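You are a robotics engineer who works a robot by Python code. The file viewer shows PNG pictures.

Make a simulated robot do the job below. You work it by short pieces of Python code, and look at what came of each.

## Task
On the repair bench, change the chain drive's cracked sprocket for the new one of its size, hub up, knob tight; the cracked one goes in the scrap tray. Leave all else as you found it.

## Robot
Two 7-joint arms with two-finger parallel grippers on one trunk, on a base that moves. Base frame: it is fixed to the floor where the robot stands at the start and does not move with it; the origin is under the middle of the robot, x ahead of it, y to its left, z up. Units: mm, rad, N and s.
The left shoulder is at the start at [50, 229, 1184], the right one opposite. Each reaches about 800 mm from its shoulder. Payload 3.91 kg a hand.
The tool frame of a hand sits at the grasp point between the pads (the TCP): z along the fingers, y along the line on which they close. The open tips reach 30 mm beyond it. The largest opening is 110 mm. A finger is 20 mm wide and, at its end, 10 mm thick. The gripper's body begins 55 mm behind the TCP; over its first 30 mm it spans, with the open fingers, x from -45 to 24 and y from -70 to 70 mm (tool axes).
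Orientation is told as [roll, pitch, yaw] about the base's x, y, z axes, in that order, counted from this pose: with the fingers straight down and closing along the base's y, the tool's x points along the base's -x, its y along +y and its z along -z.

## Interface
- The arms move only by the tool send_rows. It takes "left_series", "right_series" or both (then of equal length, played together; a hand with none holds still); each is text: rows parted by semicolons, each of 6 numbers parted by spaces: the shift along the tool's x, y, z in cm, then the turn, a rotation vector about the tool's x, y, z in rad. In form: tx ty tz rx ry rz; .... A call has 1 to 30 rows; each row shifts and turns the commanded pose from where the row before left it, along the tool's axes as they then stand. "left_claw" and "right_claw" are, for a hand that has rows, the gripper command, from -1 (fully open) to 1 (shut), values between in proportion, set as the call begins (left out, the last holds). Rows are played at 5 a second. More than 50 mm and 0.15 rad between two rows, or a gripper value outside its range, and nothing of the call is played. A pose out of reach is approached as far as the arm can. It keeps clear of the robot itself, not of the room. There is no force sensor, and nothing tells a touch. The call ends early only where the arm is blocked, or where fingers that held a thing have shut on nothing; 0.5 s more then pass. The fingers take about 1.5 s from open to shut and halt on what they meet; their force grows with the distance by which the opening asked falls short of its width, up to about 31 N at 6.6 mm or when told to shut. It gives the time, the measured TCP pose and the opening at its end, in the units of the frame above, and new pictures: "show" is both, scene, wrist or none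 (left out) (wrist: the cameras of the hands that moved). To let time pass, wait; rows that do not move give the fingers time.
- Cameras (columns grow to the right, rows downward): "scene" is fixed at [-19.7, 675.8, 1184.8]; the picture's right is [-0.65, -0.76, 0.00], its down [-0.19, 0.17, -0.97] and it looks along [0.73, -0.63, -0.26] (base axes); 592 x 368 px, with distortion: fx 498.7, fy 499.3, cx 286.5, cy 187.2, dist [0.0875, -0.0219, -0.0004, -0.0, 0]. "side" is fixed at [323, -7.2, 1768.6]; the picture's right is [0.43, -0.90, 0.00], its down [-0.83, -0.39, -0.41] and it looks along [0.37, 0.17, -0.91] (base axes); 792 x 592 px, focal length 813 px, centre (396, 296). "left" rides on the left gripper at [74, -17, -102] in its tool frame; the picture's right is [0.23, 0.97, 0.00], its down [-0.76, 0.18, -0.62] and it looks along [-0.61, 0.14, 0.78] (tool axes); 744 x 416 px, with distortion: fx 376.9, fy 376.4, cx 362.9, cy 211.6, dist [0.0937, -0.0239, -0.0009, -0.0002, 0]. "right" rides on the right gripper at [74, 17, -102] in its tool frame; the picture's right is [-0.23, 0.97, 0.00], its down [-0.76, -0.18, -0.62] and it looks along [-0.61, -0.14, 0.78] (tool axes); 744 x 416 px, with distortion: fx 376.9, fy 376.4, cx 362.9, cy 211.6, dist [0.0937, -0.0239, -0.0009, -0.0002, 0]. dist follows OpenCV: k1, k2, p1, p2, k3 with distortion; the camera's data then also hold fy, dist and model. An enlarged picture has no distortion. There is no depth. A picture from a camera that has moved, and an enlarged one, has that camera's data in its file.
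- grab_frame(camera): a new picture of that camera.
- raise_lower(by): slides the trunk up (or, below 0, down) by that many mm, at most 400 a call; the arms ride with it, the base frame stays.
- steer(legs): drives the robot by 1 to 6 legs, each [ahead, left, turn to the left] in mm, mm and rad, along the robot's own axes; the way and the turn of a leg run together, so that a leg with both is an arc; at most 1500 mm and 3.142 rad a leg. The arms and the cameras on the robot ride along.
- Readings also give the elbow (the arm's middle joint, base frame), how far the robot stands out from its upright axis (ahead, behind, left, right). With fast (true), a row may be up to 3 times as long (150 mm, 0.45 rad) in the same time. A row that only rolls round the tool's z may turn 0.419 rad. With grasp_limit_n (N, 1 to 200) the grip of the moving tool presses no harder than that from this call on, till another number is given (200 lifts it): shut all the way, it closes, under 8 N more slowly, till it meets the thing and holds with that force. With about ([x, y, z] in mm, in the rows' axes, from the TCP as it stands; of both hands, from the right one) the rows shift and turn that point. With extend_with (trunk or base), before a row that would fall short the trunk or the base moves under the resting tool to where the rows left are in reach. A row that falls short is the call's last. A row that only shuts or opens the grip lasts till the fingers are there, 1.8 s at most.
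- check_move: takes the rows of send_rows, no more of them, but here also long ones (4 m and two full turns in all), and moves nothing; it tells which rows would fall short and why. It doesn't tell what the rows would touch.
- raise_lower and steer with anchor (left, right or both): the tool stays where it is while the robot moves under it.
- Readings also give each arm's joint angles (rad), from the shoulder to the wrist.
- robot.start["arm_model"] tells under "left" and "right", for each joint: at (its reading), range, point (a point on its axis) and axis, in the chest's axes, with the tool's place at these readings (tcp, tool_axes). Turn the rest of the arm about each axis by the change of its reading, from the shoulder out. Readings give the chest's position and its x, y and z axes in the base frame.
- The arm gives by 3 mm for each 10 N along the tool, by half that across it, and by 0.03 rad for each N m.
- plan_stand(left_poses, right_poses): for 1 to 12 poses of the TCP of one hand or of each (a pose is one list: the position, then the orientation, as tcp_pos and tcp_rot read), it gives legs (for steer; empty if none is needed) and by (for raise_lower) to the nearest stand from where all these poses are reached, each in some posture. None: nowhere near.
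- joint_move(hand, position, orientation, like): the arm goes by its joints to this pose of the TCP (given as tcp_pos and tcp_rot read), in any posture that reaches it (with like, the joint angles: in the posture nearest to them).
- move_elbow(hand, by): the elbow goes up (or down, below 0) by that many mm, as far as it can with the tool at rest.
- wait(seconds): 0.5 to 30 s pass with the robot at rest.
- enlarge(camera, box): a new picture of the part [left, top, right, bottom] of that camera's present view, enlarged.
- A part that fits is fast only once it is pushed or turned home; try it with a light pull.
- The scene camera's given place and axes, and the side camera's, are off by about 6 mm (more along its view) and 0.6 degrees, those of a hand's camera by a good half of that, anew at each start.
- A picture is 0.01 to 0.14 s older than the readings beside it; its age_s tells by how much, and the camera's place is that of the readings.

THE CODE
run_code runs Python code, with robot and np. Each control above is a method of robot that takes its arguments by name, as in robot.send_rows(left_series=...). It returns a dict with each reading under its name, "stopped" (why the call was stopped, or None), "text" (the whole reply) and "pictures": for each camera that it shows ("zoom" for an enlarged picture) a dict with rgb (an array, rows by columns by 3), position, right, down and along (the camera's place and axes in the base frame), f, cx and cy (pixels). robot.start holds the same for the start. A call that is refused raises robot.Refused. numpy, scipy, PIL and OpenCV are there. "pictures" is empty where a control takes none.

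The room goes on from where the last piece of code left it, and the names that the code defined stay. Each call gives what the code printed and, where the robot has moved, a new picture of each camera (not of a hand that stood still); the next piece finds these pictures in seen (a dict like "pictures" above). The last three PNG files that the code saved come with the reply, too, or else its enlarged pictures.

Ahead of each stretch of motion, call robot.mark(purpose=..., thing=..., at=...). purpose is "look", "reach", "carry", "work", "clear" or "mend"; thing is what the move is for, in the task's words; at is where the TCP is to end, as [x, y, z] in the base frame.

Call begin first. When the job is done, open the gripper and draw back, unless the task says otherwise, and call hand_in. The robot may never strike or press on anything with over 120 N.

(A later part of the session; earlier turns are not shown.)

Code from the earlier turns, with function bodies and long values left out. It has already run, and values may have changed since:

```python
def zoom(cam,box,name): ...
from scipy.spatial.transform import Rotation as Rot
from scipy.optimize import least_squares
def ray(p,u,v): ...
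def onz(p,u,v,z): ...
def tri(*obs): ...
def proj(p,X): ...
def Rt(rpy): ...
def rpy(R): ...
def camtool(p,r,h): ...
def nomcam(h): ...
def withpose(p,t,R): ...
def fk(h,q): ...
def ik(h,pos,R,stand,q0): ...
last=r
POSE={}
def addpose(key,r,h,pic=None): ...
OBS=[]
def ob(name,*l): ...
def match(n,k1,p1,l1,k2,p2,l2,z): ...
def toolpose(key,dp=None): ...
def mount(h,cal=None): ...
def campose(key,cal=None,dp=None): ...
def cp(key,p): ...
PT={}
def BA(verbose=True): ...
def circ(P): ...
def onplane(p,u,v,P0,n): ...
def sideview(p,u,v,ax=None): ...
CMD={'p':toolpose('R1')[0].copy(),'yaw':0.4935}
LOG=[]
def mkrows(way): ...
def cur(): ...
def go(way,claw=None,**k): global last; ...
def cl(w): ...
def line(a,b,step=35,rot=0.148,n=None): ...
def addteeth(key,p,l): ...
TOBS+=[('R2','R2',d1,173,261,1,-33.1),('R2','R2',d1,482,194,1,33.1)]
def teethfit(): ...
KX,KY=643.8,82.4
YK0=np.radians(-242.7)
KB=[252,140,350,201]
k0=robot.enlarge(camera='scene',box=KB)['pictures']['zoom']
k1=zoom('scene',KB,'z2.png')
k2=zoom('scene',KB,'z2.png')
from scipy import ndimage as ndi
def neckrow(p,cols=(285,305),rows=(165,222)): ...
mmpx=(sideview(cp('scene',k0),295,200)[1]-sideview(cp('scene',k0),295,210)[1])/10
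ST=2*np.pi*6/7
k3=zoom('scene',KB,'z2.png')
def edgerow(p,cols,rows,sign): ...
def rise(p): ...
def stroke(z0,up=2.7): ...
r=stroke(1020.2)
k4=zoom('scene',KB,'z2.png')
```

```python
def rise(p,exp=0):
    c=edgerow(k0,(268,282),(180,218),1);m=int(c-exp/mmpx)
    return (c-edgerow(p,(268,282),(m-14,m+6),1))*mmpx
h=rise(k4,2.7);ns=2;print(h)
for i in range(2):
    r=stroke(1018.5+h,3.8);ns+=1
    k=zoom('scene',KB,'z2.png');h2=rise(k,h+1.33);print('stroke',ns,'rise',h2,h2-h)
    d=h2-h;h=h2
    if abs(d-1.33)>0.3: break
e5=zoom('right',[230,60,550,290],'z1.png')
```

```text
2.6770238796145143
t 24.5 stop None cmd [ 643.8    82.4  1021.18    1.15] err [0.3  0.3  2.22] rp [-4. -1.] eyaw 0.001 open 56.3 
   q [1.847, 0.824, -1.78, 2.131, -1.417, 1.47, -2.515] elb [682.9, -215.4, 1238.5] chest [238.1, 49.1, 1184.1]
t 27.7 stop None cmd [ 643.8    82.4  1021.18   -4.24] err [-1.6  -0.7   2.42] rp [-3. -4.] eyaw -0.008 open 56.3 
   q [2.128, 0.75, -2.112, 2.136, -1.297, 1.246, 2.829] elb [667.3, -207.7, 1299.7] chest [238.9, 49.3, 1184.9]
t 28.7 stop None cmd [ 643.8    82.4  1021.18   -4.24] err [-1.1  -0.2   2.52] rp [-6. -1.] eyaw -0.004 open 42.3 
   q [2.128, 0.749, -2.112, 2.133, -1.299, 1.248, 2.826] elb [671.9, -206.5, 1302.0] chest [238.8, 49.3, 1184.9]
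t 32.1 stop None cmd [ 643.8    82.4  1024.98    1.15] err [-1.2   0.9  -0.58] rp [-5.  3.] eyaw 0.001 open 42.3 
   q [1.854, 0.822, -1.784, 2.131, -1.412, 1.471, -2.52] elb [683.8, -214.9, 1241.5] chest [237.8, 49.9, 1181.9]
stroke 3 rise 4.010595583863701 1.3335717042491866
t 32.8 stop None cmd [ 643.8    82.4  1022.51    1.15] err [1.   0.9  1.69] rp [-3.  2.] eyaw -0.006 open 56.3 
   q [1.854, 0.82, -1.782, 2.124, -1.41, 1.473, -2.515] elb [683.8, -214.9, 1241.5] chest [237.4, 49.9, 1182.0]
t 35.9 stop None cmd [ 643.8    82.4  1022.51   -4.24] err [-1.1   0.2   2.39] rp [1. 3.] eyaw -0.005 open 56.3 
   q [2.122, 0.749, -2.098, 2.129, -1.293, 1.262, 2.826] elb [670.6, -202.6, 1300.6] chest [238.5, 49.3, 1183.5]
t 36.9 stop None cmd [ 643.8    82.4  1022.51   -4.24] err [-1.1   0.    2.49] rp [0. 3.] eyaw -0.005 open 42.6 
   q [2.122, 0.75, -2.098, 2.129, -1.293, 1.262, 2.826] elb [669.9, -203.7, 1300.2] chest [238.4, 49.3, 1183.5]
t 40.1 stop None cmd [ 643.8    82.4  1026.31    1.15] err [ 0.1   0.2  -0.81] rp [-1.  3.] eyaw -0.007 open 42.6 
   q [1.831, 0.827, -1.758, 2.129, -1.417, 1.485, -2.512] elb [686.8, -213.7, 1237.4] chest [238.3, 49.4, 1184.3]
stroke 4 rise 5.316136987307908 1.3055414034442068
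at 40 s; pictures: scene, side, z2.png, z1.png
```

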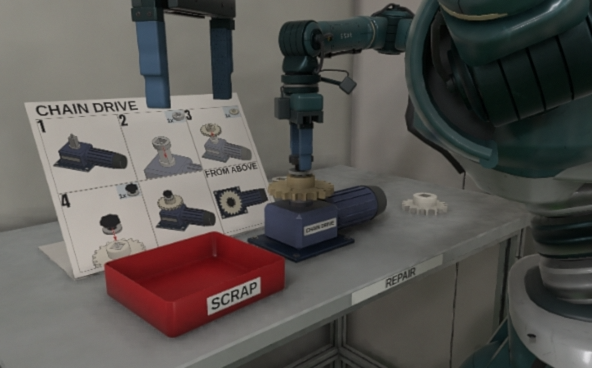

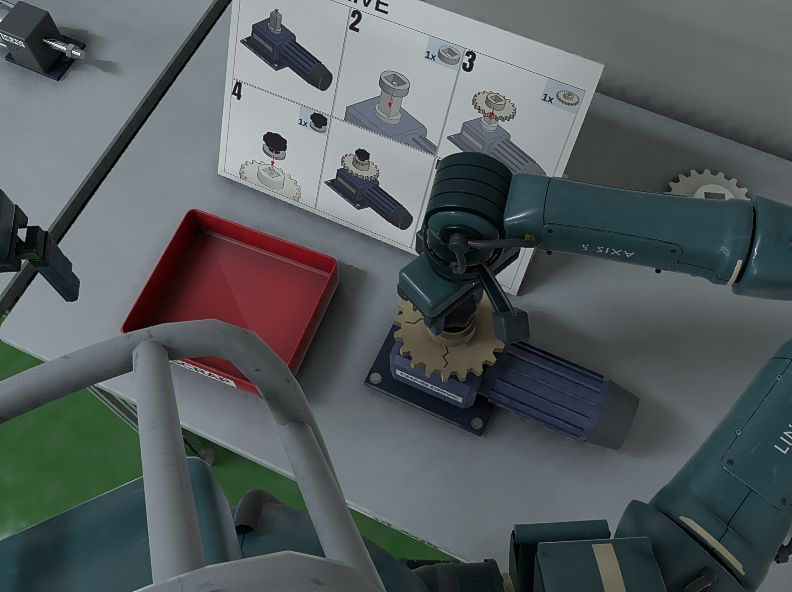

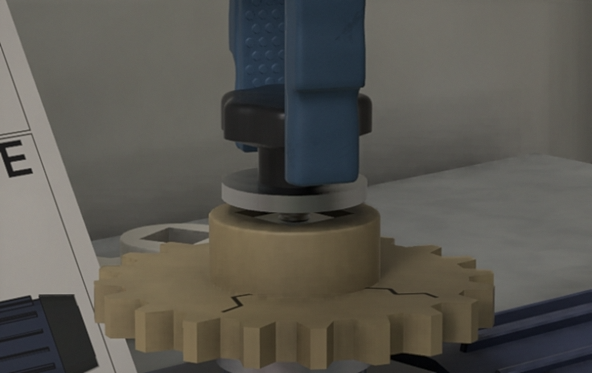

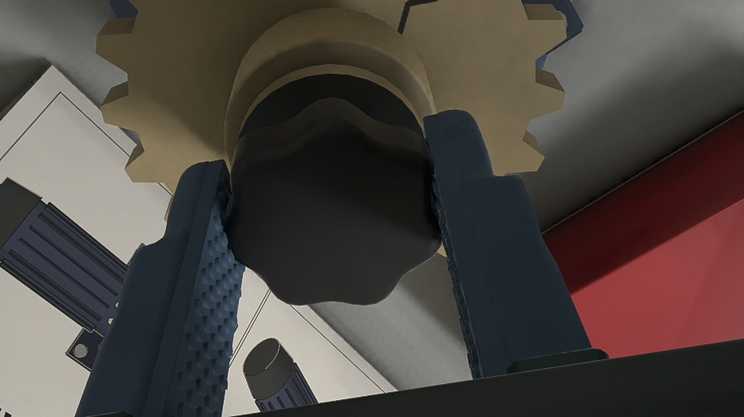

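```python
for i in range(3):
    r=stroke(1018.5+h,3.8);ns+=1
    k=zoom('scene',KB,'z2.png');h2=rise(k,h+1.33);print('stroke',ns,'rise',h2,h2-h)
    d=h2-h;h=h2
    if abs(d-1.32)>0.25: break
e5=zoom('right',[230,60,550,290],'z1.png')
```

```text
t 40.9 stop None cmd [ 643.8    82.4  1023.82    1.15] err [-0.2   1.    3.48] rp [-3.  1.] eyaw -0.007 open 56.4 
   q [1.833, 0.827, -1.756, 2.128, -1.417, 1.487, -2.513] elb [686.8, -213.7, 1237.4] chest [237.9, 49.3, 1184.4]
t 44.0 stop None cmd [ 643.8    82.4  1023.82   -4.24] err [-0.3   1.    2.98] rp [-1.  1.] eyaw -0.005 open 56.4 
   q [2.129, 0.75, -2.1, 2.128, -1.286, 1.262, 2.822] elb [668.1, -205.8, 1301.3] chest [237.9, 49.3, 1183.8]
t 45.0 stop None cmd [ 643.8    82.4  1023.82   -4.24] err [-0.3   1.    3.08] rp [-1.  1.] eyaw -0.005 open 42.4 
   q [2.128, 0.75, -2.098, 2.129, -1.286, 1.262, 2.822] elb [668.1, -205.8, 1301.3] chest [237.9, 49.3, 1183.8]
t 48.2 stop None cmd [ 643.8    82.4  1027.62    1.15] err [-1.   -0.5   3.08] rp [-5. -3.] eyaw -0.007 open 42.4 
   q [1.848, 0.827, -1.759, 2.131, -1.408, 1.487, -2.513] elb [683.0, -214.3, 1242.0] chest [237.8, 49.5, 1183.9]
stroke 5 rise 9.491844468091292 4.175707480783385
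at 48 s; pictures: scene, right, side, z2.png, z1.png
```

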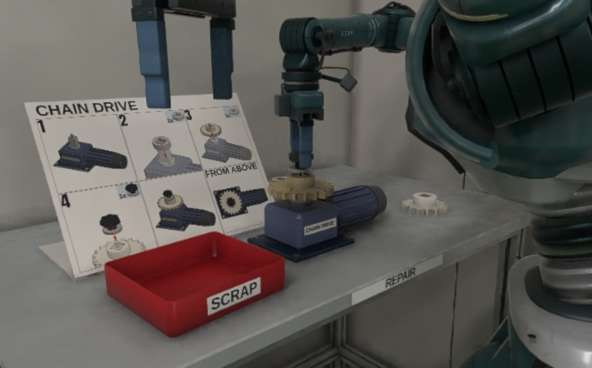

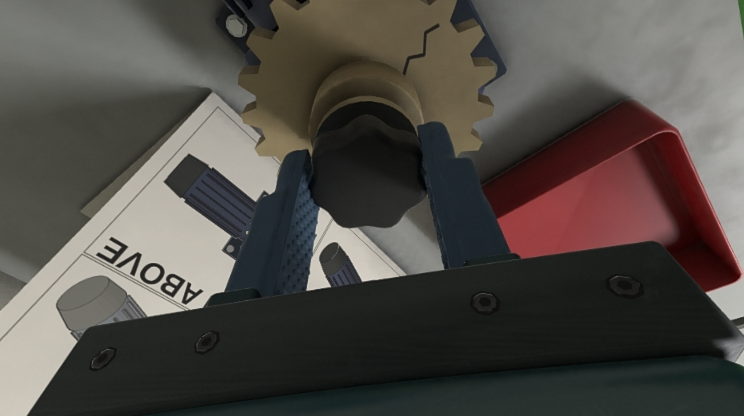

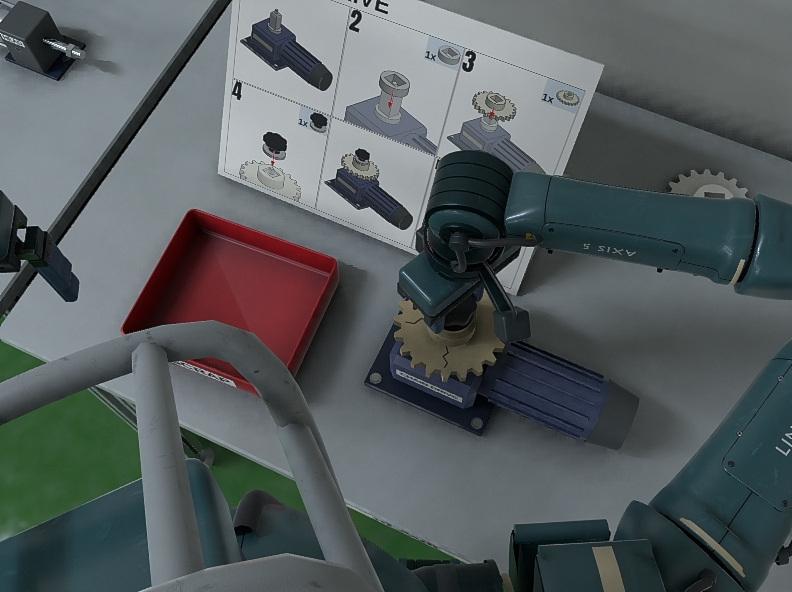

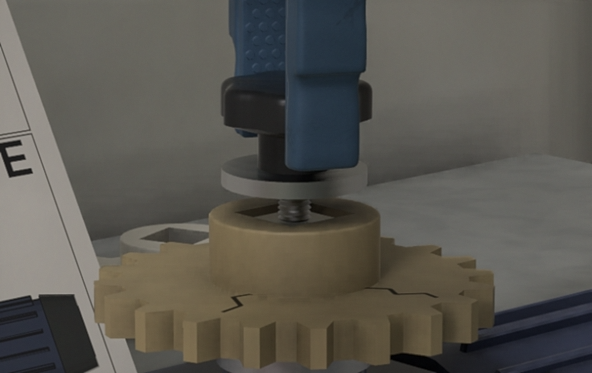

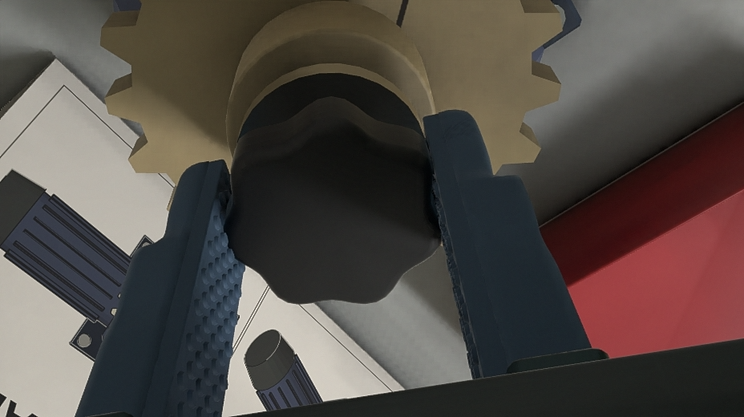

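```python
from scipy.interpolate import PchipInterpolator
r_free=r;k_free=k;e_free=e5
CMD['p'][2]+=3.0
def path(pts,vmax=40,v0=12,v1=6,acc=14,rot=0.145):
    P=np.array([cur()]+[list(p) for p in pts],float)
    s=np.r_[0,np.cumsum(np.linalg.norm(np.diff(P[:,:3],axis=0),axis=1))]
    F=PchipInterpolator(s,P);u=np.linspace(0,s[-1],800);Q=F(u)
    ds=np.linalg.norm(np.diff(Q[:,:3],axis=0),axis=1);a=np.cumsum(ds)-ds/2;L=ds.sum()
    v=np.minimum(vmax,np.minimum(np.sqrt(v0**2+2*acc*a),np.sqrt(v1**2+2*acc*0.6*(L-a))))
    t=np.r_[0,np.cumsum(np.maximum(ds/v,np.abs(np.diff(Q[:,3]))/rot))];n=int(np.ceil(t[-1]))
    return list(F(np.interp(np.arange(1,n+1)*t[-1]/n,t,u)))
print([PT[k][2] for k in PT if k[:2] in('ne','sm')], PT['signo'])
BZ=np.mean([PT[k][2] for k in PT if k[:2] in('ne','sm')])-32;print(BZ)
Y1=CMD['yaw']
way=path([[KX,KY,1046,Y1],[715,-12,1040,Y1],[766,-75,965,Y1],[770,-80,920,Y1],[770,-80,BZ+42.5+1.5,Y1]],v1=3)
print(len(way),robot.check_move(right_series=mkrows(way))['text'])
robot.mark(purpose='carry',thing='knob',at=[770,-80,BZ+42.5])
r=go(way,show='wrist');r5=r
e6=zoom('right',[230,60,550,290],'z1.png')
s1=zoom('side',[385,268,517,383],'z2.png')
```

```text
[np.float64(880.0614039174454), np.float64(880.1109643452803), np.float64(879.5651202211459), np.float64(879.7658882154053), np.float64(881.6243541089491), np.float64(881.0763367190531), np.float64(880.8646658148118), np.float64(881.3046700752998)] [752.27  37.65 854.2 ]
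848.5466754271738
11 right hand would fall short: row 6, 7 (row 6: joint 7 at its end (1 is at the shoulder); short by 28.0 mm and 0.0 rad; another posture of the arm reaches the last pose; with extend_with the robot looks for a place from which the rows are in reach)
t 50.2 stop None cmd [770.   -80.   892.55   1.15] err [-30.2   33.9  126.35] rp [-4. -3.] eyaw -0.008 open 42.4 
   q [1.438, 1.237, -1.328, 2.019, -1.564, 1.693, -3.012] elb [633.0, -325.2, 1170.0] chest [238.8, 48.3, 1182.3]
at 50 s; pictures: scene, right, side, z1.png, z2.png
```

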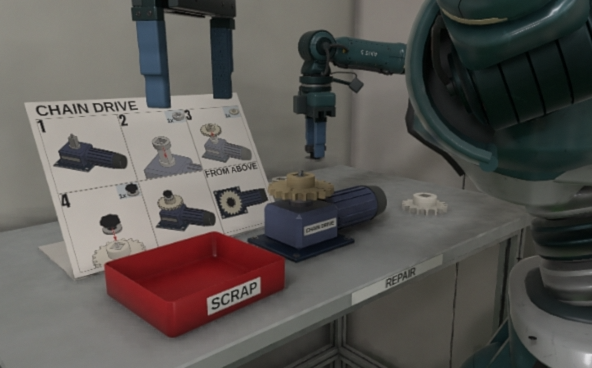

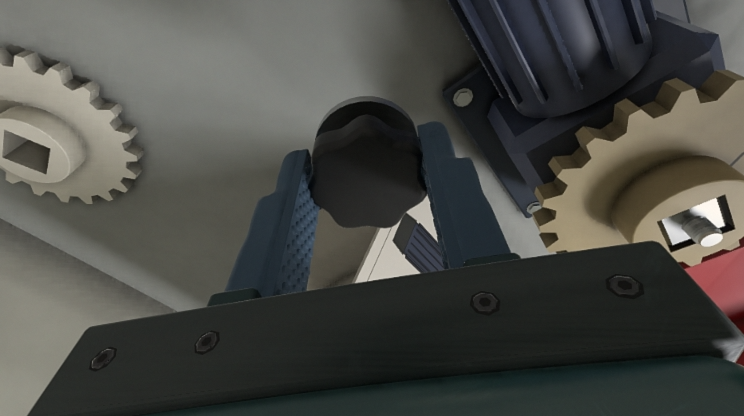

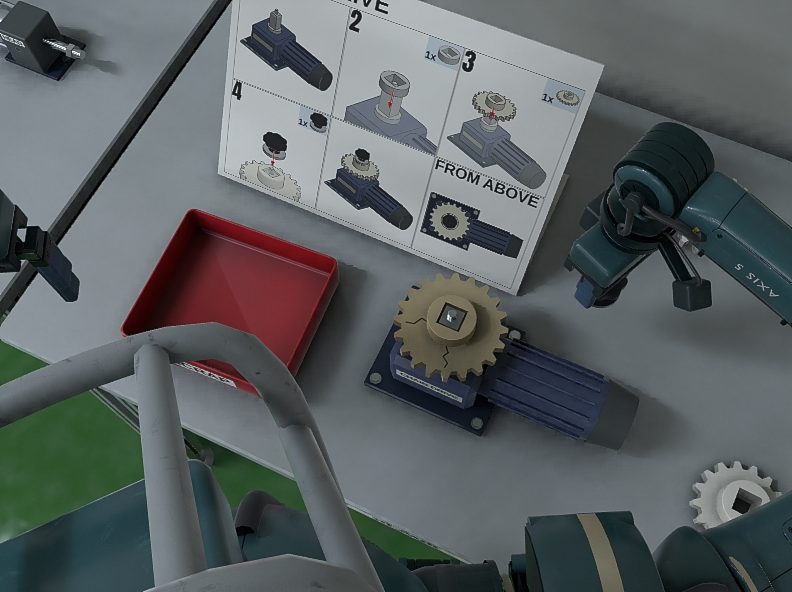

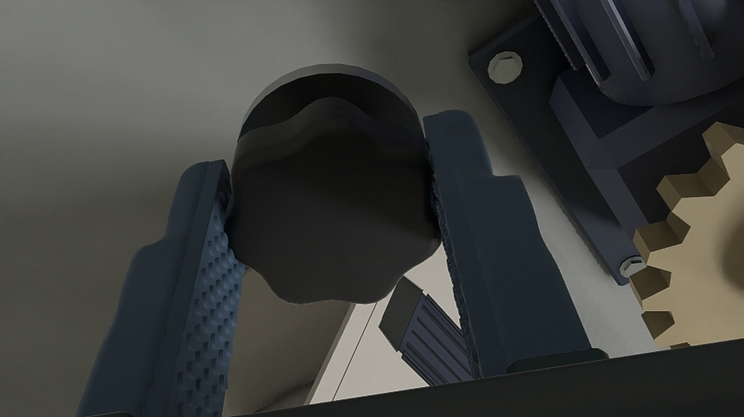

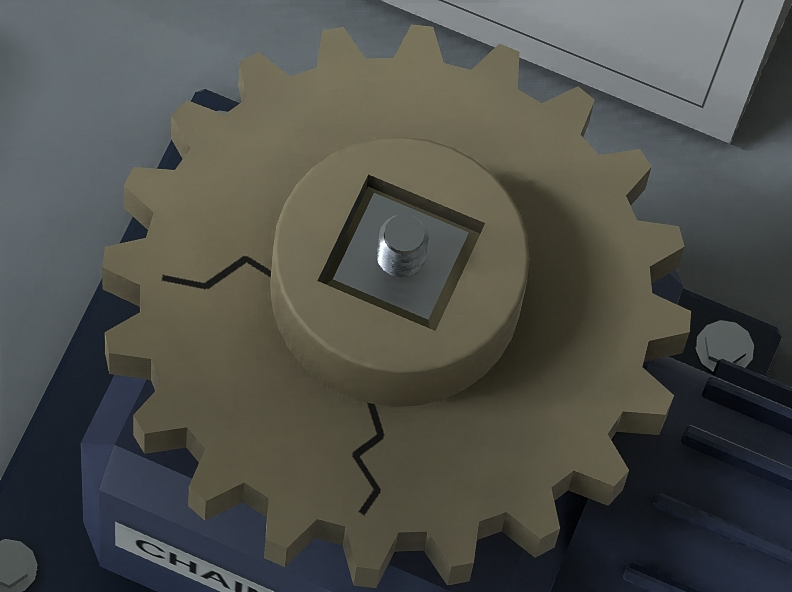

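```python
print(r5['text']);print(np.array(way))
addpose('R5',r5,'right',r5['pictures']['right'])
f1=zoom('right',[0,40,160,215],'z1.png')
f2=zoom('right',[600,150,744,260],'z2.png')
k6=zoom('scene',KB,'z3.png')
```

```text
clock: 50.2
left_tcp_pos: [435.2, 416.0, 1171.3]
left_tcp_rot: [0.0, -0.003, 0.495]
left_opening: 109.8
left_joint angles: [-0.407, 2.286, 0.812, 2.063, 2.267, -1.487, 0.894]
left_elbow: [150.0, 518.1, 1372.4]
right_tcp_pos: [739.8, -46.1, 1018.9]
right_tcp_rot: [-0.004, -0.003, 1.142]
right_opening: 42.4
right_joint angles: [1.438, 1.237, -1.328, 2.019, -1.564, 1.693, -3.012]
right_elbow: [633.0, -325.2, 1170.0]
right hand out of reach, approached as far as the arm can: row 6 (row 6: joint 7 at its end (1 is at the shoulder); short by 26.0 mm and 0.0 rad)
right joints allow a turn about the tool's z of: [5.934, 0.0]
trunk travel left (down, up): [-404.0, 99.0]
robot x, y, heading: [239.9, 49.0, 0.497]
stands out: [449.0, 295.0, 526.0, 581.0]
chest position: [238.8, 48.3, 1182.3]
chest axes: [[0.8799, 0.4752, 0.0], [-0.4752, 0.8799, 0.0001], [0.0001, -0.0001, 1.0]]
[[ 645.65   79.9  1045.91    1.15]
 [ 664.74   54.3  1044.86    1.15]
 [ 688.25   22.98 1043.15    1.15]
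 [ 711.98   -8.13 1040.51    1.15]
 [ 734.58  -36.49 1026.93    1.15]
 [ 752.95  -59.03 1000.8     1.15]
 [ 765.39  -74.25  968.26    1.15]
 [ 769.26  -79.08  937.7     1.15]
 [ 770.    -80.    914.61    1.15]
 [ 770.    -80.    899.55    1.15]
 [ 770.    -80.    892.55    1.15]]
R5 [ 739.8  -46.1 1018.9] [ 739.73  -45.14 1018.45] [  -4.28   -2.31 1141.86]
at 50 s; pictures: z1.png, z2.png, z3.png
```

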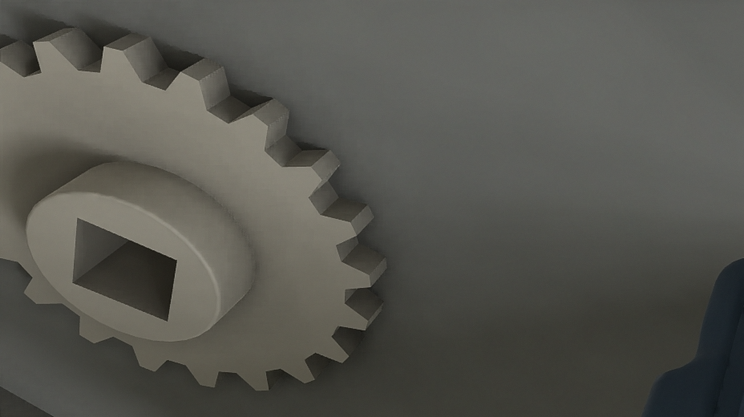

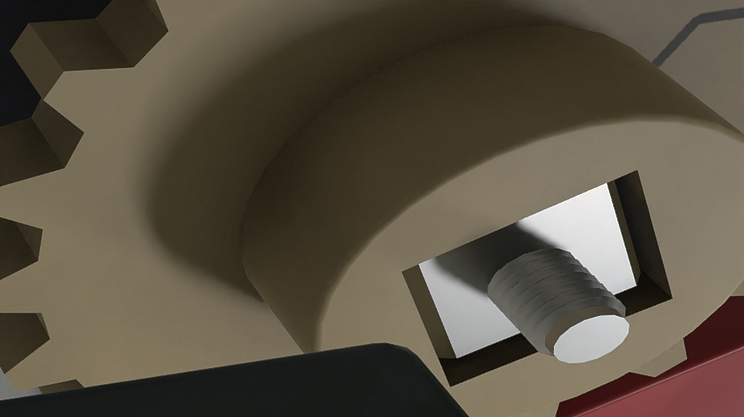

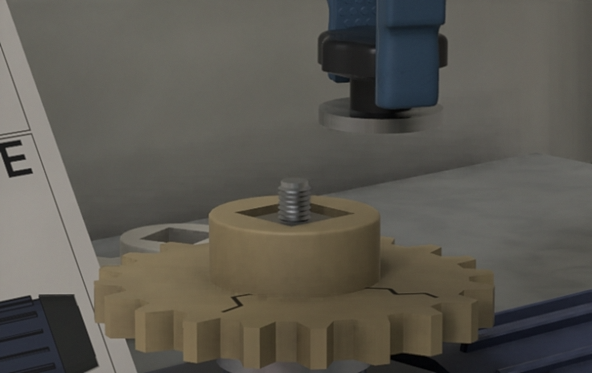

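```python
def near(prefix,key,p,l):
    for u,v in l:
        N=[n for n in PT if n.startswith(prefix)];D=[np.linalg.norm(proj(cp(key,p),PT[n])[0]-[u,v]) for n in N]
        print('  ',N[int(np.argmin(D))],key,round(min(D),1),end=';');ob(N[int(np.argmin(D))],(key,p,u,v))
    print()
near('new','R5',f1,[(77.5,218),(177,261),(167.5,322),(72.5,283)])
for i,(u,v) in enumerate([(369,175),(485,224),(436,330),(317,280)]):
    PT['old%d'%i]=onz(cp('side',s1),u,v,979);ob('old%d'%i,('side',s1,u,v))
near('old','R5',f2,[(402,271),(637,170),(672,298),(449,386)])
near('old','scene',k6,[(235,211),(355,213),(292,225.5)])
ob('stud',('side',s1,404,233),('R5',f2,591,339),('scene',k6,294.5,180))
ob('bBR',('side',s1,725,344),('R5',e6,505,70))
ob('c11',('R5',f2,697,20))
BA()
def sq(P):
    P=np.array(P);c=P.mean(0);d=P-c;a=np.angle(np.sum((d[:,0]+1j*d[:,1])**4))/4-np.pi/4
    a=(a+np.pi/4)%(np.pi/2)-np.pi/4
    return c,round(np.degrees(a),2),round(np.linalg.norm(d[:,:2],axis=1).mean()*2**.5,2)
print(sq([PT['old%d'%i] for i in range(4)]),sq([PT['new%d'%i] for i in range(4)]));AX,zt=teethfit()
```

```text
new2 R5 5.0;   new3 R5 4.8;   new0 R5 4.7;   new1 R5 4.3;
   old1 R5 3.9;   old2 R5 4.9;   old3 R5 3.5;   old0 R5 3.6;
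   old0 scene 2.8;   old2 scene 2.0;   old3 scene 3.1;
cost 862.5357715134277 g [ 9.75 29.95  0.28]
side [ 1.09 -2.74  7.14] [-3.73 -4.89  0.4 ] +- [1.62 1.78 1.57] [2.15 1.93 1.56]
scene [-2.95 -4.19  3.95] [ 2.38 -5.2   3.91] +- [3.62 4.07 3.45] [4.52 4.06 2.81]
left [-2.49 -3.41  6.1 ] [ 2.19 -1.46  2.03] +- [0.38 0.44 0.64] [2.24 2.1  1.79]
right [-0.81 -2.39 -3.04] [-4.39 -3.21 -0.76] +- [0.32 0.39 0.65] [1.75 1.68 1.4 ]
T00 [700.91 101.63 960.33] [0.44 0.42 0.99]
T01 [704.44  83.   959.55] [0.66 0.42 1.4 ]
T02 [701.21  64.11 960.59] [0.61 0.42 1.29]
T03 [692.57  46.96 960.51] [0.57 0.43 1.23]
T04 [679.62  33.47 959.95] [0.54 0.43 1.18]
T05 [662.51  24.75 960.33] [0.5  0.43 1.14]
T08 [608.18  33.47 958.84] [0.39 0.41 0.94]
T09 [594.38  46.72 958.72] [0.39 0.41 0.93]
T11 [583.09  82.51 958.45] [0.41 0.43 0.99]
T12 [586.27 100.98 959.23] [0.4  0.43 0.97]
T13 [594.35 117.88 959.33] [0.4  0.44 0.97]
T14 [607.73 131.49 959.3 ] [0.41 0.45 0.99]
T15 [624.43 140.2  959.43] [0.41 0.46 1.  ]
T16 [642.95 143.55 959.  ] [0.42 0.47 1.02]
T17 [661.67 140.48 959.34] [0.43 0.48 1.04]
T18 [678.89 132.13 959.01] [0.45 0.48 1.07]
T19 [692.13 118.32 960.27] [0.43 0.42 0.98]
bBL [701.73 146.89 859.55] [0.65 0.55 1.28]
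bBR [703.21  19.47 858.72] [0.55 0.51 1.21]
bFL [584.14 145.96 860.26] [0.52 0.48 1.14]
bFR [585.26  18.47 859.92] [0.46 0.46 1.07]
c11 [634.6  113.19 961.11] [0.68 0.42 0.98]
c12 [627.31 118.24 960.5 ] [0.44 0.41 0.87]
c13 [625.01 127.07 960.32] [0.44 0.41 0.87]
c21 [612.67  72.36 960.29] [0.39 0.41 0.95]
c22 [606.69  75.27 959.96] [0.39 0.42 0.97]
c23 [601.3   67.9  961.34] [0.4  0.42 0.97]
new0 [ 972.76 -124.17  881.97] [1.33 0.77 1.5 ]
new1 [ 981.5  -148.45  881.94] [1.4  0.82 1.54]
new2 [ 957.65 -157.18  881.58] [1.34 0.8  1.53]
new3 [ 948.99 -132.87  881.69] [1.27 0.76 1.49]
old0 [656.73  95.44 979.59] [0.37 0.4  0.8 ]
old1 [656.79  69.92 979.5 ] [0.36 0.41 0.79]
old2 [631.14  69.61 979.73] [0.35 0.38 0.77]
old3 [630.91  95.47 979.66] [0.36 0.4  0.79]
signi [755.42  46.72 861.81] [0.89 0.53 1.81]
signm [756.02 179.38 858.74] [2.99 1.   6.43]
signn [822.19 180.81 970.79] [2.59 0.82 3.49]
signo [752.45  37.11 855.05] [0.77 0.54 1.54]
sm0 [ 633.6  -264.38  881.59] [1.18 1.2  2.53]
sm1 [ 631.88 -290.43  881.05] [1.21 1.31 2.59]
sm2 [ 606.45 -288.71  880.74] [1.17 1.33 2.64]
sm3 [ 608.09 -262.8   881.17] [1.14 1.22 2.59]
stud [643.85  82.74 989.54] [0.35 0.39 0.78]
R0 [ 0.14 -0.02  0.19] [ 0.09 -0.39 -0.68]
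L0 [-0.05 -0.18 -0.11] [ 0.08  0.08 -0.22]
R1 [-0.05 -0.22  0.18] [-0.53 -0.24  1.14]
R2 [-0.08  0.23  0.1 ] [-0.33 -0.04  0.36]
R3 [ 0. -0.  0.] [ 0. -0. -0.]
R4 [ 0. -0. -0.] [-0. -0.  0.]
R5 [-0.03  0.18 -0.42] [ 0.21  0.15 -0.98]
  big c11 side 257 266 [-2.9   4.59]
  big c11 R1 485 34 [ 0.2  -7.54]
  big c11 scene 234 234 [ 2.79 -2.23]
  big c11 R5 697 20 [-127.65  277.1 ]
  big R0 R0 238 235 [-0.14 -2.36]
(array([643.89,  82.61, 979.62]), np.float64(0.31), np.float64(25.72)) (array([ 965.22, -140.67,  881.8 ]), np.float64(19.9), np.float64(25.58))
(array([643.62,  82.55]), np.float64(60.64473664372249), np.float64(0.21627238247080374)) 959.5403930530545 0.6506470554495392
at 50 s; pictures: none, as the robot has not moved
```

```python
OBS[-1]=('c21',)+OBS[-1][1:]
BA(False)
BZ=np.mean([PT[k][2] for k in PT if k[:2] in('ne','sm')])-32;print(BZ,PT['stud'])
def mkrows(way,fix=None):
    p=CMD['p'].copy();rows=[]
    R=Rt([0,0,CMD['yaw']]) if fix is None else Rt([fix[0],fix[1],CMD['yaw']])
    for w in way:
        d=R.T@(np.array(w[:3])-p)/10;R2=Rt([0,0,w[3]]);rv=Rot.from_matrix(R.T@R2).as_rotvec()
        rows.append('%.4f %.4f %.4f %.5f %.5f %.5f'%(*d,*rv));p=np.array(w[:3],float);R=R2
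    return '; '.join(rows)
def go(way,claw=None,fix=None,**k):
    global last
    rows=mkrows(way,fix)
    c=robot.check_move(right_series=rows)['text']
    if 'every row is in reach' not in c: raise RuntimeError(c)
    if claw is not None: k['right_claw']=claw
    r=robot.send_rows(right_series=rows,**k)
    CMD['p']=np.array(way[-1][:3],float);CMD['yaw']=float(way[-1][3]);last=r
    e=np.array(r['right_tcp_pos'])-CMD['p'];rot=np.array(r['right_tcp_rot']);ey=(rot[2]-CMD['yaw']+np.pi)%(2*np.pi)-np.pi
    LOG.append((cur(),r))
    print('t',r['clock'],'stop',r['stopped'],'cmd',cur(),'err',e,'rp',rot[:2]*1000,'eyaw %.3f'%ey,'open',r['right_opening'],'\n   q',r['right_joint angles'],'elb',r['right_elbow'],'chest',r['chest position'])
    if r['stopped'] or 'out of reach' in r['text'] or np.linalg.norm(e)>12:
        print(r['text']);raise RuntimeError('move did not end as planned')
    return r
CMD['p']=toolpose('R5')[0].copy();CMD['yaw']=1.142
YB=0.45
way=path([[765,-75,975,0.7],[770,-80,935,YB]])
r=go(way,fix=(-0.004,-0.0025),show='wrist')
```

```text
cost 29.073064833896236 g [ 9.75 29.94  0.24]
side [ 2.05 -1.8   6.96] [-2.63 -6.21  0.48] +- [1.6  1.73 1.52] [2.09 1.9  1.54]
scene [-4.9  -1.9   1.44] [ 4.79 -3.22  5.56] +- [3.73 3.9  3.27] [4.33 4.16 2.75]
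left [-2.63 -3.44  6.2 ] [ 2.04 -0.6   2.  ] +- [0.38 0.43 0.62] [2.21 2.07 1.78]
right [-1.08 -2.38 -2.9 ] [-4.32 -1.66 -0.79] +- [0.31 0.39 0.63] [1.71 1.62 1.38]
  big R0 R0 238 235 [-0.06 -2.32]
849.0396169161603 [643.54  82.85 989.7 ]
t 51.8 stop None cmd [770.   -80.   935.     0.45] err [-0.4  0.1 -0.3] rp [2. 4.] eyaw -0.002 open 42.4 
   q [1.26, 1.292, -1.395, 1.906, -1.688, 1.484, -2.482] elb [617.3, -337.4, 1152.1] chest [238.8, 48.3, 1182.2]
at 52 s; pictures: scene, right, side
```

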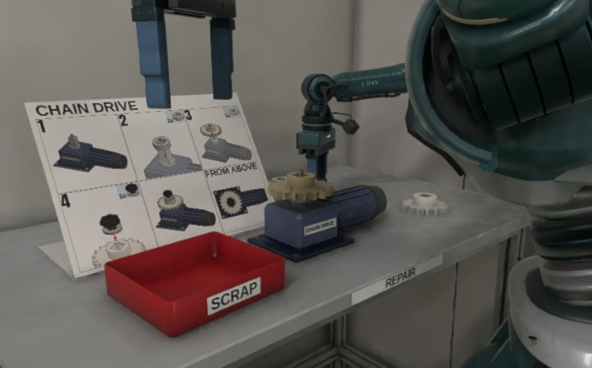

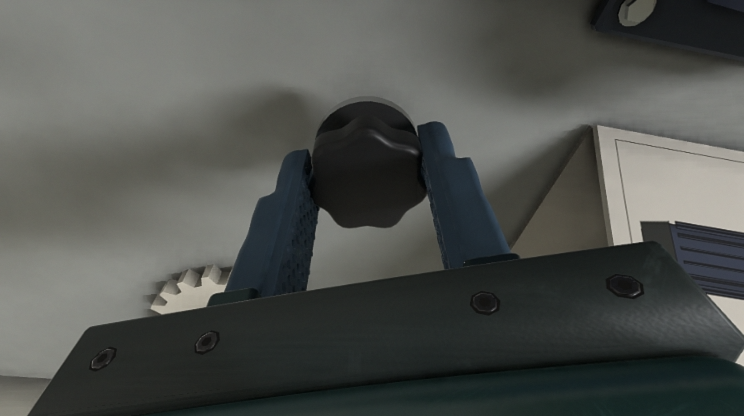

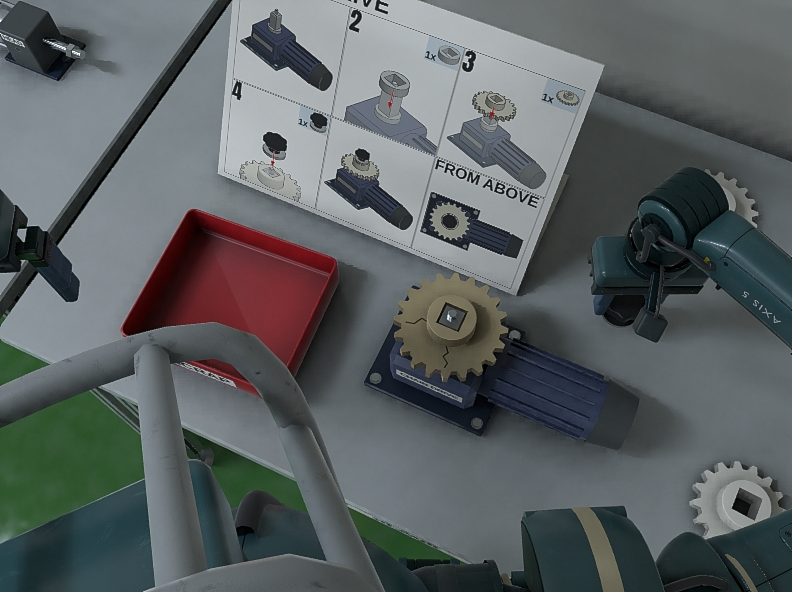

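```python
r=go(path([[770,-80,890.3,YB]],v1=2,acc=8),fix=(0.003,0.003))
g0=zoom('right',[230,60,550,290],'z1.png')
robot.mark(purpose='clear',thing='knob',at=[770,-80,940])
r6=go([cur()],cl(72),show='wrist');addpose('R6',r6,'right',r6['pictures']['right'])
g1=zoom('right',[230,60,550,290],'z2.png')
```

```text
t 53.2 stop None cmd [770.   -80.   890.3    0.45] err [-1.3  0.7 -0.8] rp [-3. -2.] eyaw -0.002 open 42.4 
   q [1.176, 1.265, -1.435, 1.871, -1.759, 1.379, -2.477] elb [620.9, -338.3, 1141.5] chest [238.5, 48.3, 1182.3]
t 54.0 stop None cmd [770.   -80.   890.3    0.45] err [-0.5  1.  -0.8] rp [-3. -2.] eyaw -0.002 open 72.4 
   q [1.175, 1.264, -1.436, 1.871, -1.761, 1.375, -2.477] elb [620.9, -338.3, 1141.5] chest [238.7, 48.3, 1182.2]
R6 [769.5 -79.  889.5] [768.13 -77.63 888.98] [ -2.73  -0.49 447.52]
at 54 s; pictures: scene, right, side, z1.png, z2.png
```

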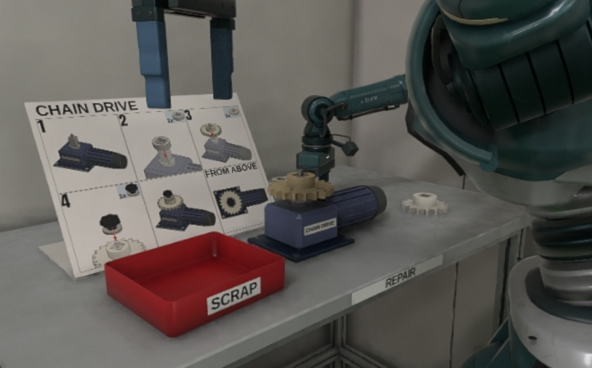

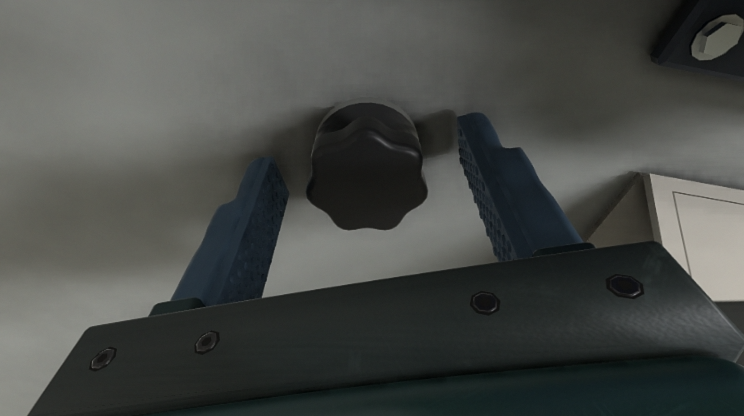

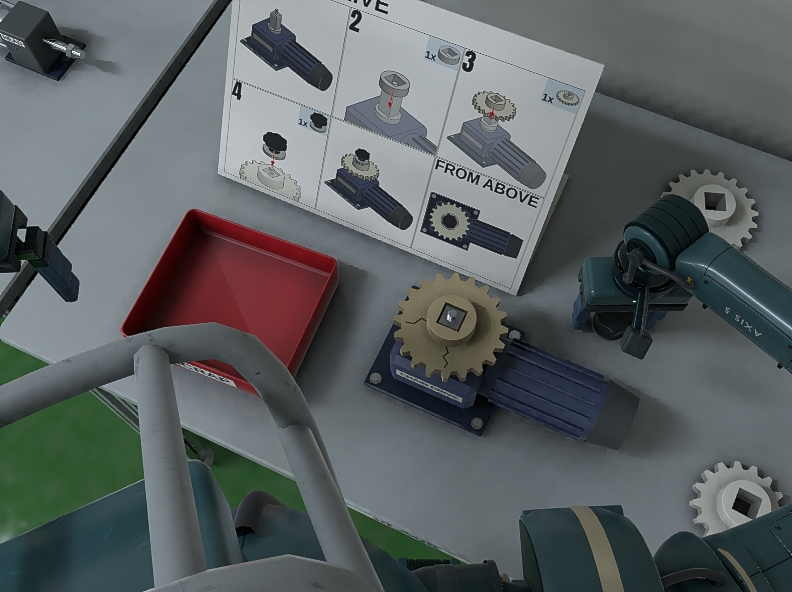

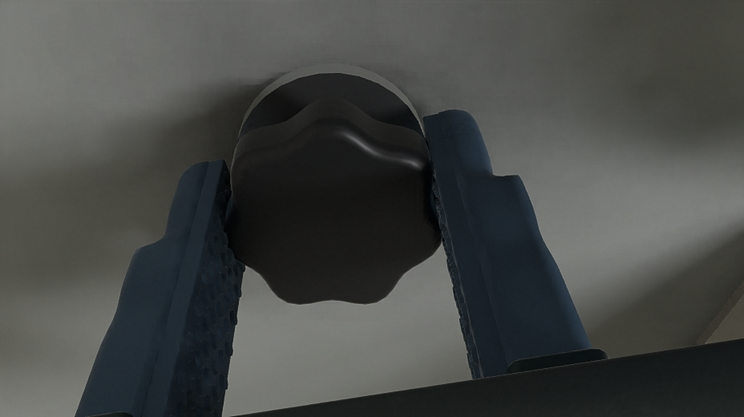

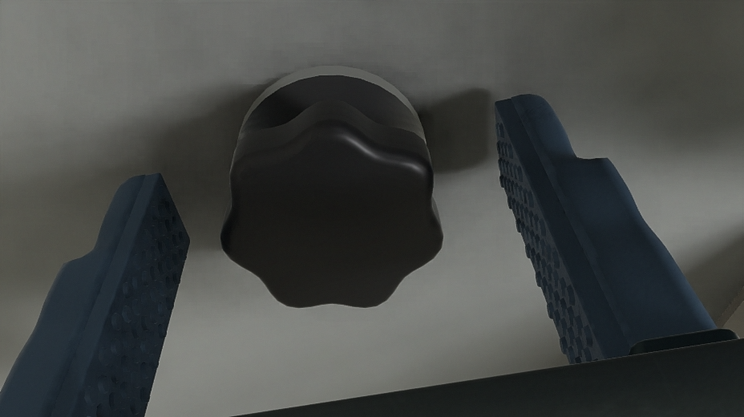

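```python
KNOBPOSE=cur().copy();KNOBMEAS=POSE['R6'][1].copy()
YS=-0.73;SX,SY=643.9,82.4
robot.mark(purpose='reach',thing='cracked sprocket',at=[SX,SY,993])
way=path([[770,-80,925,YB],[745,-48,1005,0.1],[680,36,1040,-0.45],[SX,SY,1022,YS],[SX,SY,993,YS]],v1=4)
print(np.array(way))
r7=go(way,show='wrist');addpose('R7',r7,'right',r7['pictures']['right'])
HB=[230,40,520,240]
h0=zoom('right',HB,'z1.png')
k7=zoom('scene',KB,'z2.png')
```

```text
[[ 770.    -80.    908.38    0.45]
 [ 768.98  -78.7   939.37    0.43]
 [ 760.67  -68.08  973.3     0.31]
 [ 750.58  -55.16  996.39    0.17]
 [ 738.33  -39.41 1012.33    0.03]
 [ 722.68  -19.19 1024.73   -0.11]
 [ 705.35    3.24 1034.05   -0.25]
 [ 687.52   26.3  1039.38   -0.39]
 [ 669.89   49.02 1038.72   -0.53]
 [ 652.26   71.66 1032.12   -0.67]
 [ 643.9    82.4  1016.37   -0.73]
 [ 643.9    82.4  1000.78   -0.73]
 [ 643.9    82.4   993.     -0.73]]
t 57.2 stop None cmd [643.9   82.4  993.    -0.73] err [-2.8  2.  -2.6] rp [ 0. -6.] eyaw -0.001 open 72.4 
   q [1.382, 0.819, -1.363, 2.138, -1.648, 1.703, -0.616] elb [687.9, -207.7, 1145.4] chest [239.8, 49.5, 1183.6]
R7 [641.1  84.4 990.4] [641.53  83.83 990.44] [   0.5    -6.05 -729.5 ]
at 57 s; pictures: scene, right, side, z1.png, z2.png
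```

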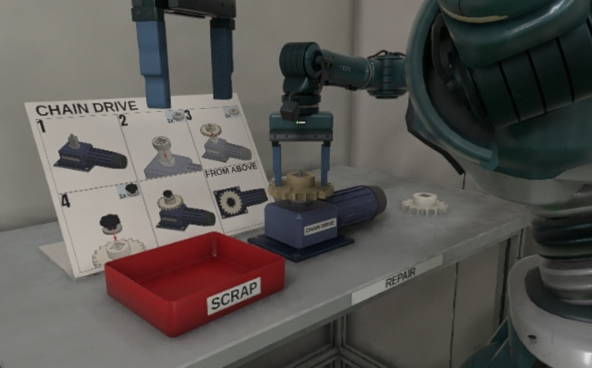

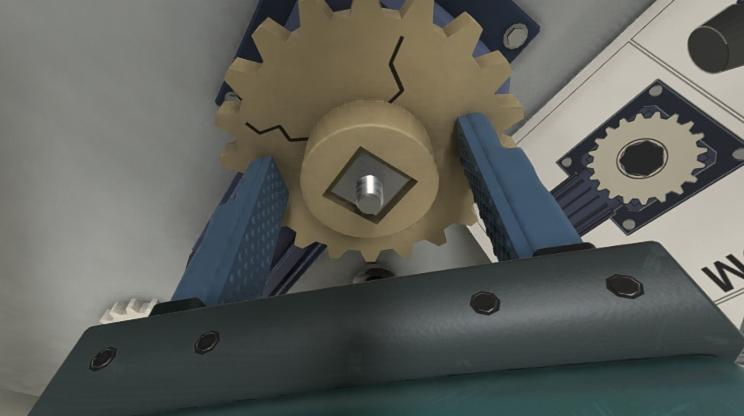

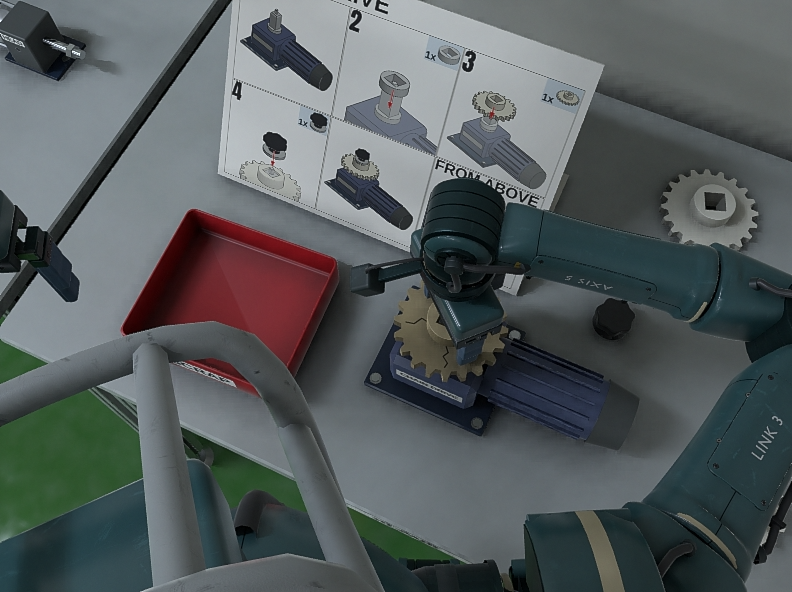

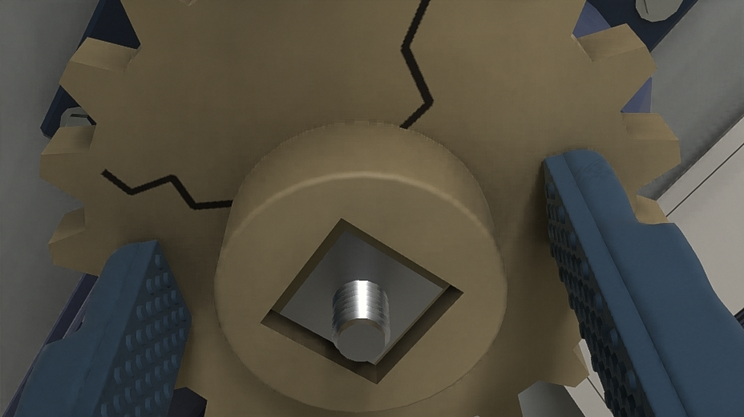

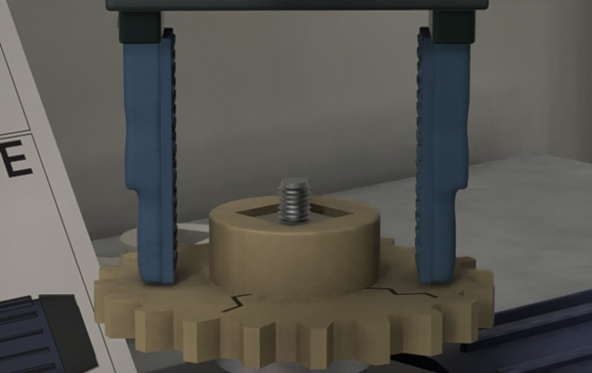

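```python
oc=[(342,218),(463,293),(377,384),(260,321.5)]
near('old','R7',h0,oc)
ob('stud',('R7',h0,360,341))
near('c','R7',h0,[(430,102),(405,49),(195,206),(173,179),(131,192)])
TOBS+=[('R7','R7',h0,156,240,1,-36.1),('R7','R7',h0,544,157,1,36.1),('R7','R7',h0,192,318,-1,-36.1)]
BA(False)
def tc(p): return withpose(p,*mount('right'))
def sq_tool(p,l,side=25.7):
    def f(x):
        P=np.array([onz(tc(p),u,v,x[0]) for u,v in l]);return [np.linalg.norm(P-P.mean(0),axis=1).mean()*2**.5-side]
    z=least_squares(f,[12.]).x[0];return sq([onz(tc(p),u,v,z) for u,v in l])
SH=sq([PT['old%d'%i] for i in range(4)]);print(SH,PT['stud'],sq_tool(h0,oc,SH[2]))
t,R=toolpose('R7');print(t,rpy(R)*1000,R.T@(SH[0]-t))
print(sq([PT['new%d'%i] for i in range(4)]))
```

```text
old3 R7 6.1;   old0 R7 7.0;   old1 R7 6.3;   old2 R7 8.4;
   c11 R7 5.4;   c12 R7 4.9;   c21 R7 5.9;   c22 R7 3.3;   c23 R7 9.3;
cost 39.32821745608802 g [ 9.76 29.94  0.38]
side [ 1.36 -1.21  6.26] [-2.14 -5.52  0.25] +- [1.56 1.64 1.53] [1.96 1.84 1.5 ]
scene [-4.85 -2.22  0.65] [ 3.98 -3.24  5.89] +- [3.68 3.86 3.15] [4.28 4.11 2.68]
left [-2.74 -3.27  5.86] [ 2.92 -0.    2.21] +- [0.37 0.43 0.62] [2.17 2.   1.77]
right [-0.83 -2.27 -3.16] [-4.22 -2.71 -1.48] +- [0.28 0.37 0.62] [1.62 1.5  1.32]
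  big c23 R2 465 189 [-2.51 -0.06]
  big R0 R0 238 235 [-0.06 -2.52]
(array([643.48,  82.73, 979.41]), np.float64(0.22), np.float64(25.76)) [643.39  82.86 989.3 ] (array([-2.46,  0.3 , 12.51]), np.float64(-41.95), np.float64(25.76))
[641.52  83.99 991.54] [   0.24   -5.96 -729.39] [-2.23  0.36 12.14]
(array([ 966.1 , -140.63,  880.93]), np.float64(19.96), np.float64(25.64))
at 57 s; pictures: none, as the robot has not moved
```

```python
CMD['p']=toolpose('R7')[0].copy()
SX,SY=SH[0][:2]
r=go([[SX,SY,992.5,YS]]*6,1.0,fix=(0,-0.004),show='wrist');r8=r;addpose('R8',r,'right',r['pictures']['right'])
h1=zoom('right',HB,'z1.png')
assert 46<r['right_opening']<53
robot.mark(purpose='carry',thing='cracked sprocket',at=[600,325,895])
r=go([[SX,SY,992.5+d,YS] for d in(2,5,9,14,20)],show='wrist')
h2=zoom('right',HB,'z2.png')
k8=zoom('scene',[240,135,360,215],'z3.png')
```

```text
t 58.5 stop None cmd [643.48  82.73 992.5   -0.73] err [ 0.52 -0.13 -0.1 ] rp [2. 1.] eyaw 0.000 open 51.5 
   q [1.381, 0.827, -1.356, 2.133, -1.641, 1.698, -0.63] elb [690.2, -211.0, 1147.3] chest [239.8, 49.5, 1183.6]
R8 [644.   82.6 992.4] [643.93  82.7  991.87] [   1.46    2.74 -729.51]
t 59.8 stop None cmd [ 643.48   82.73 1012.5    -0.73] err [ 0.62  1.17 -0.3 ] rp [0. 3.] eyaw 0.000 open 51.5 
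   q [1.415, 0.826, -1.326, 2.129, -1.59, 1.733, -0.627] elb [688.3, -214.1, 1154.4] chest [239.7, 49.5, 1183.6]
at 60 s; pictures: scene, right, side, z1.png, z2.png, z3.png
```

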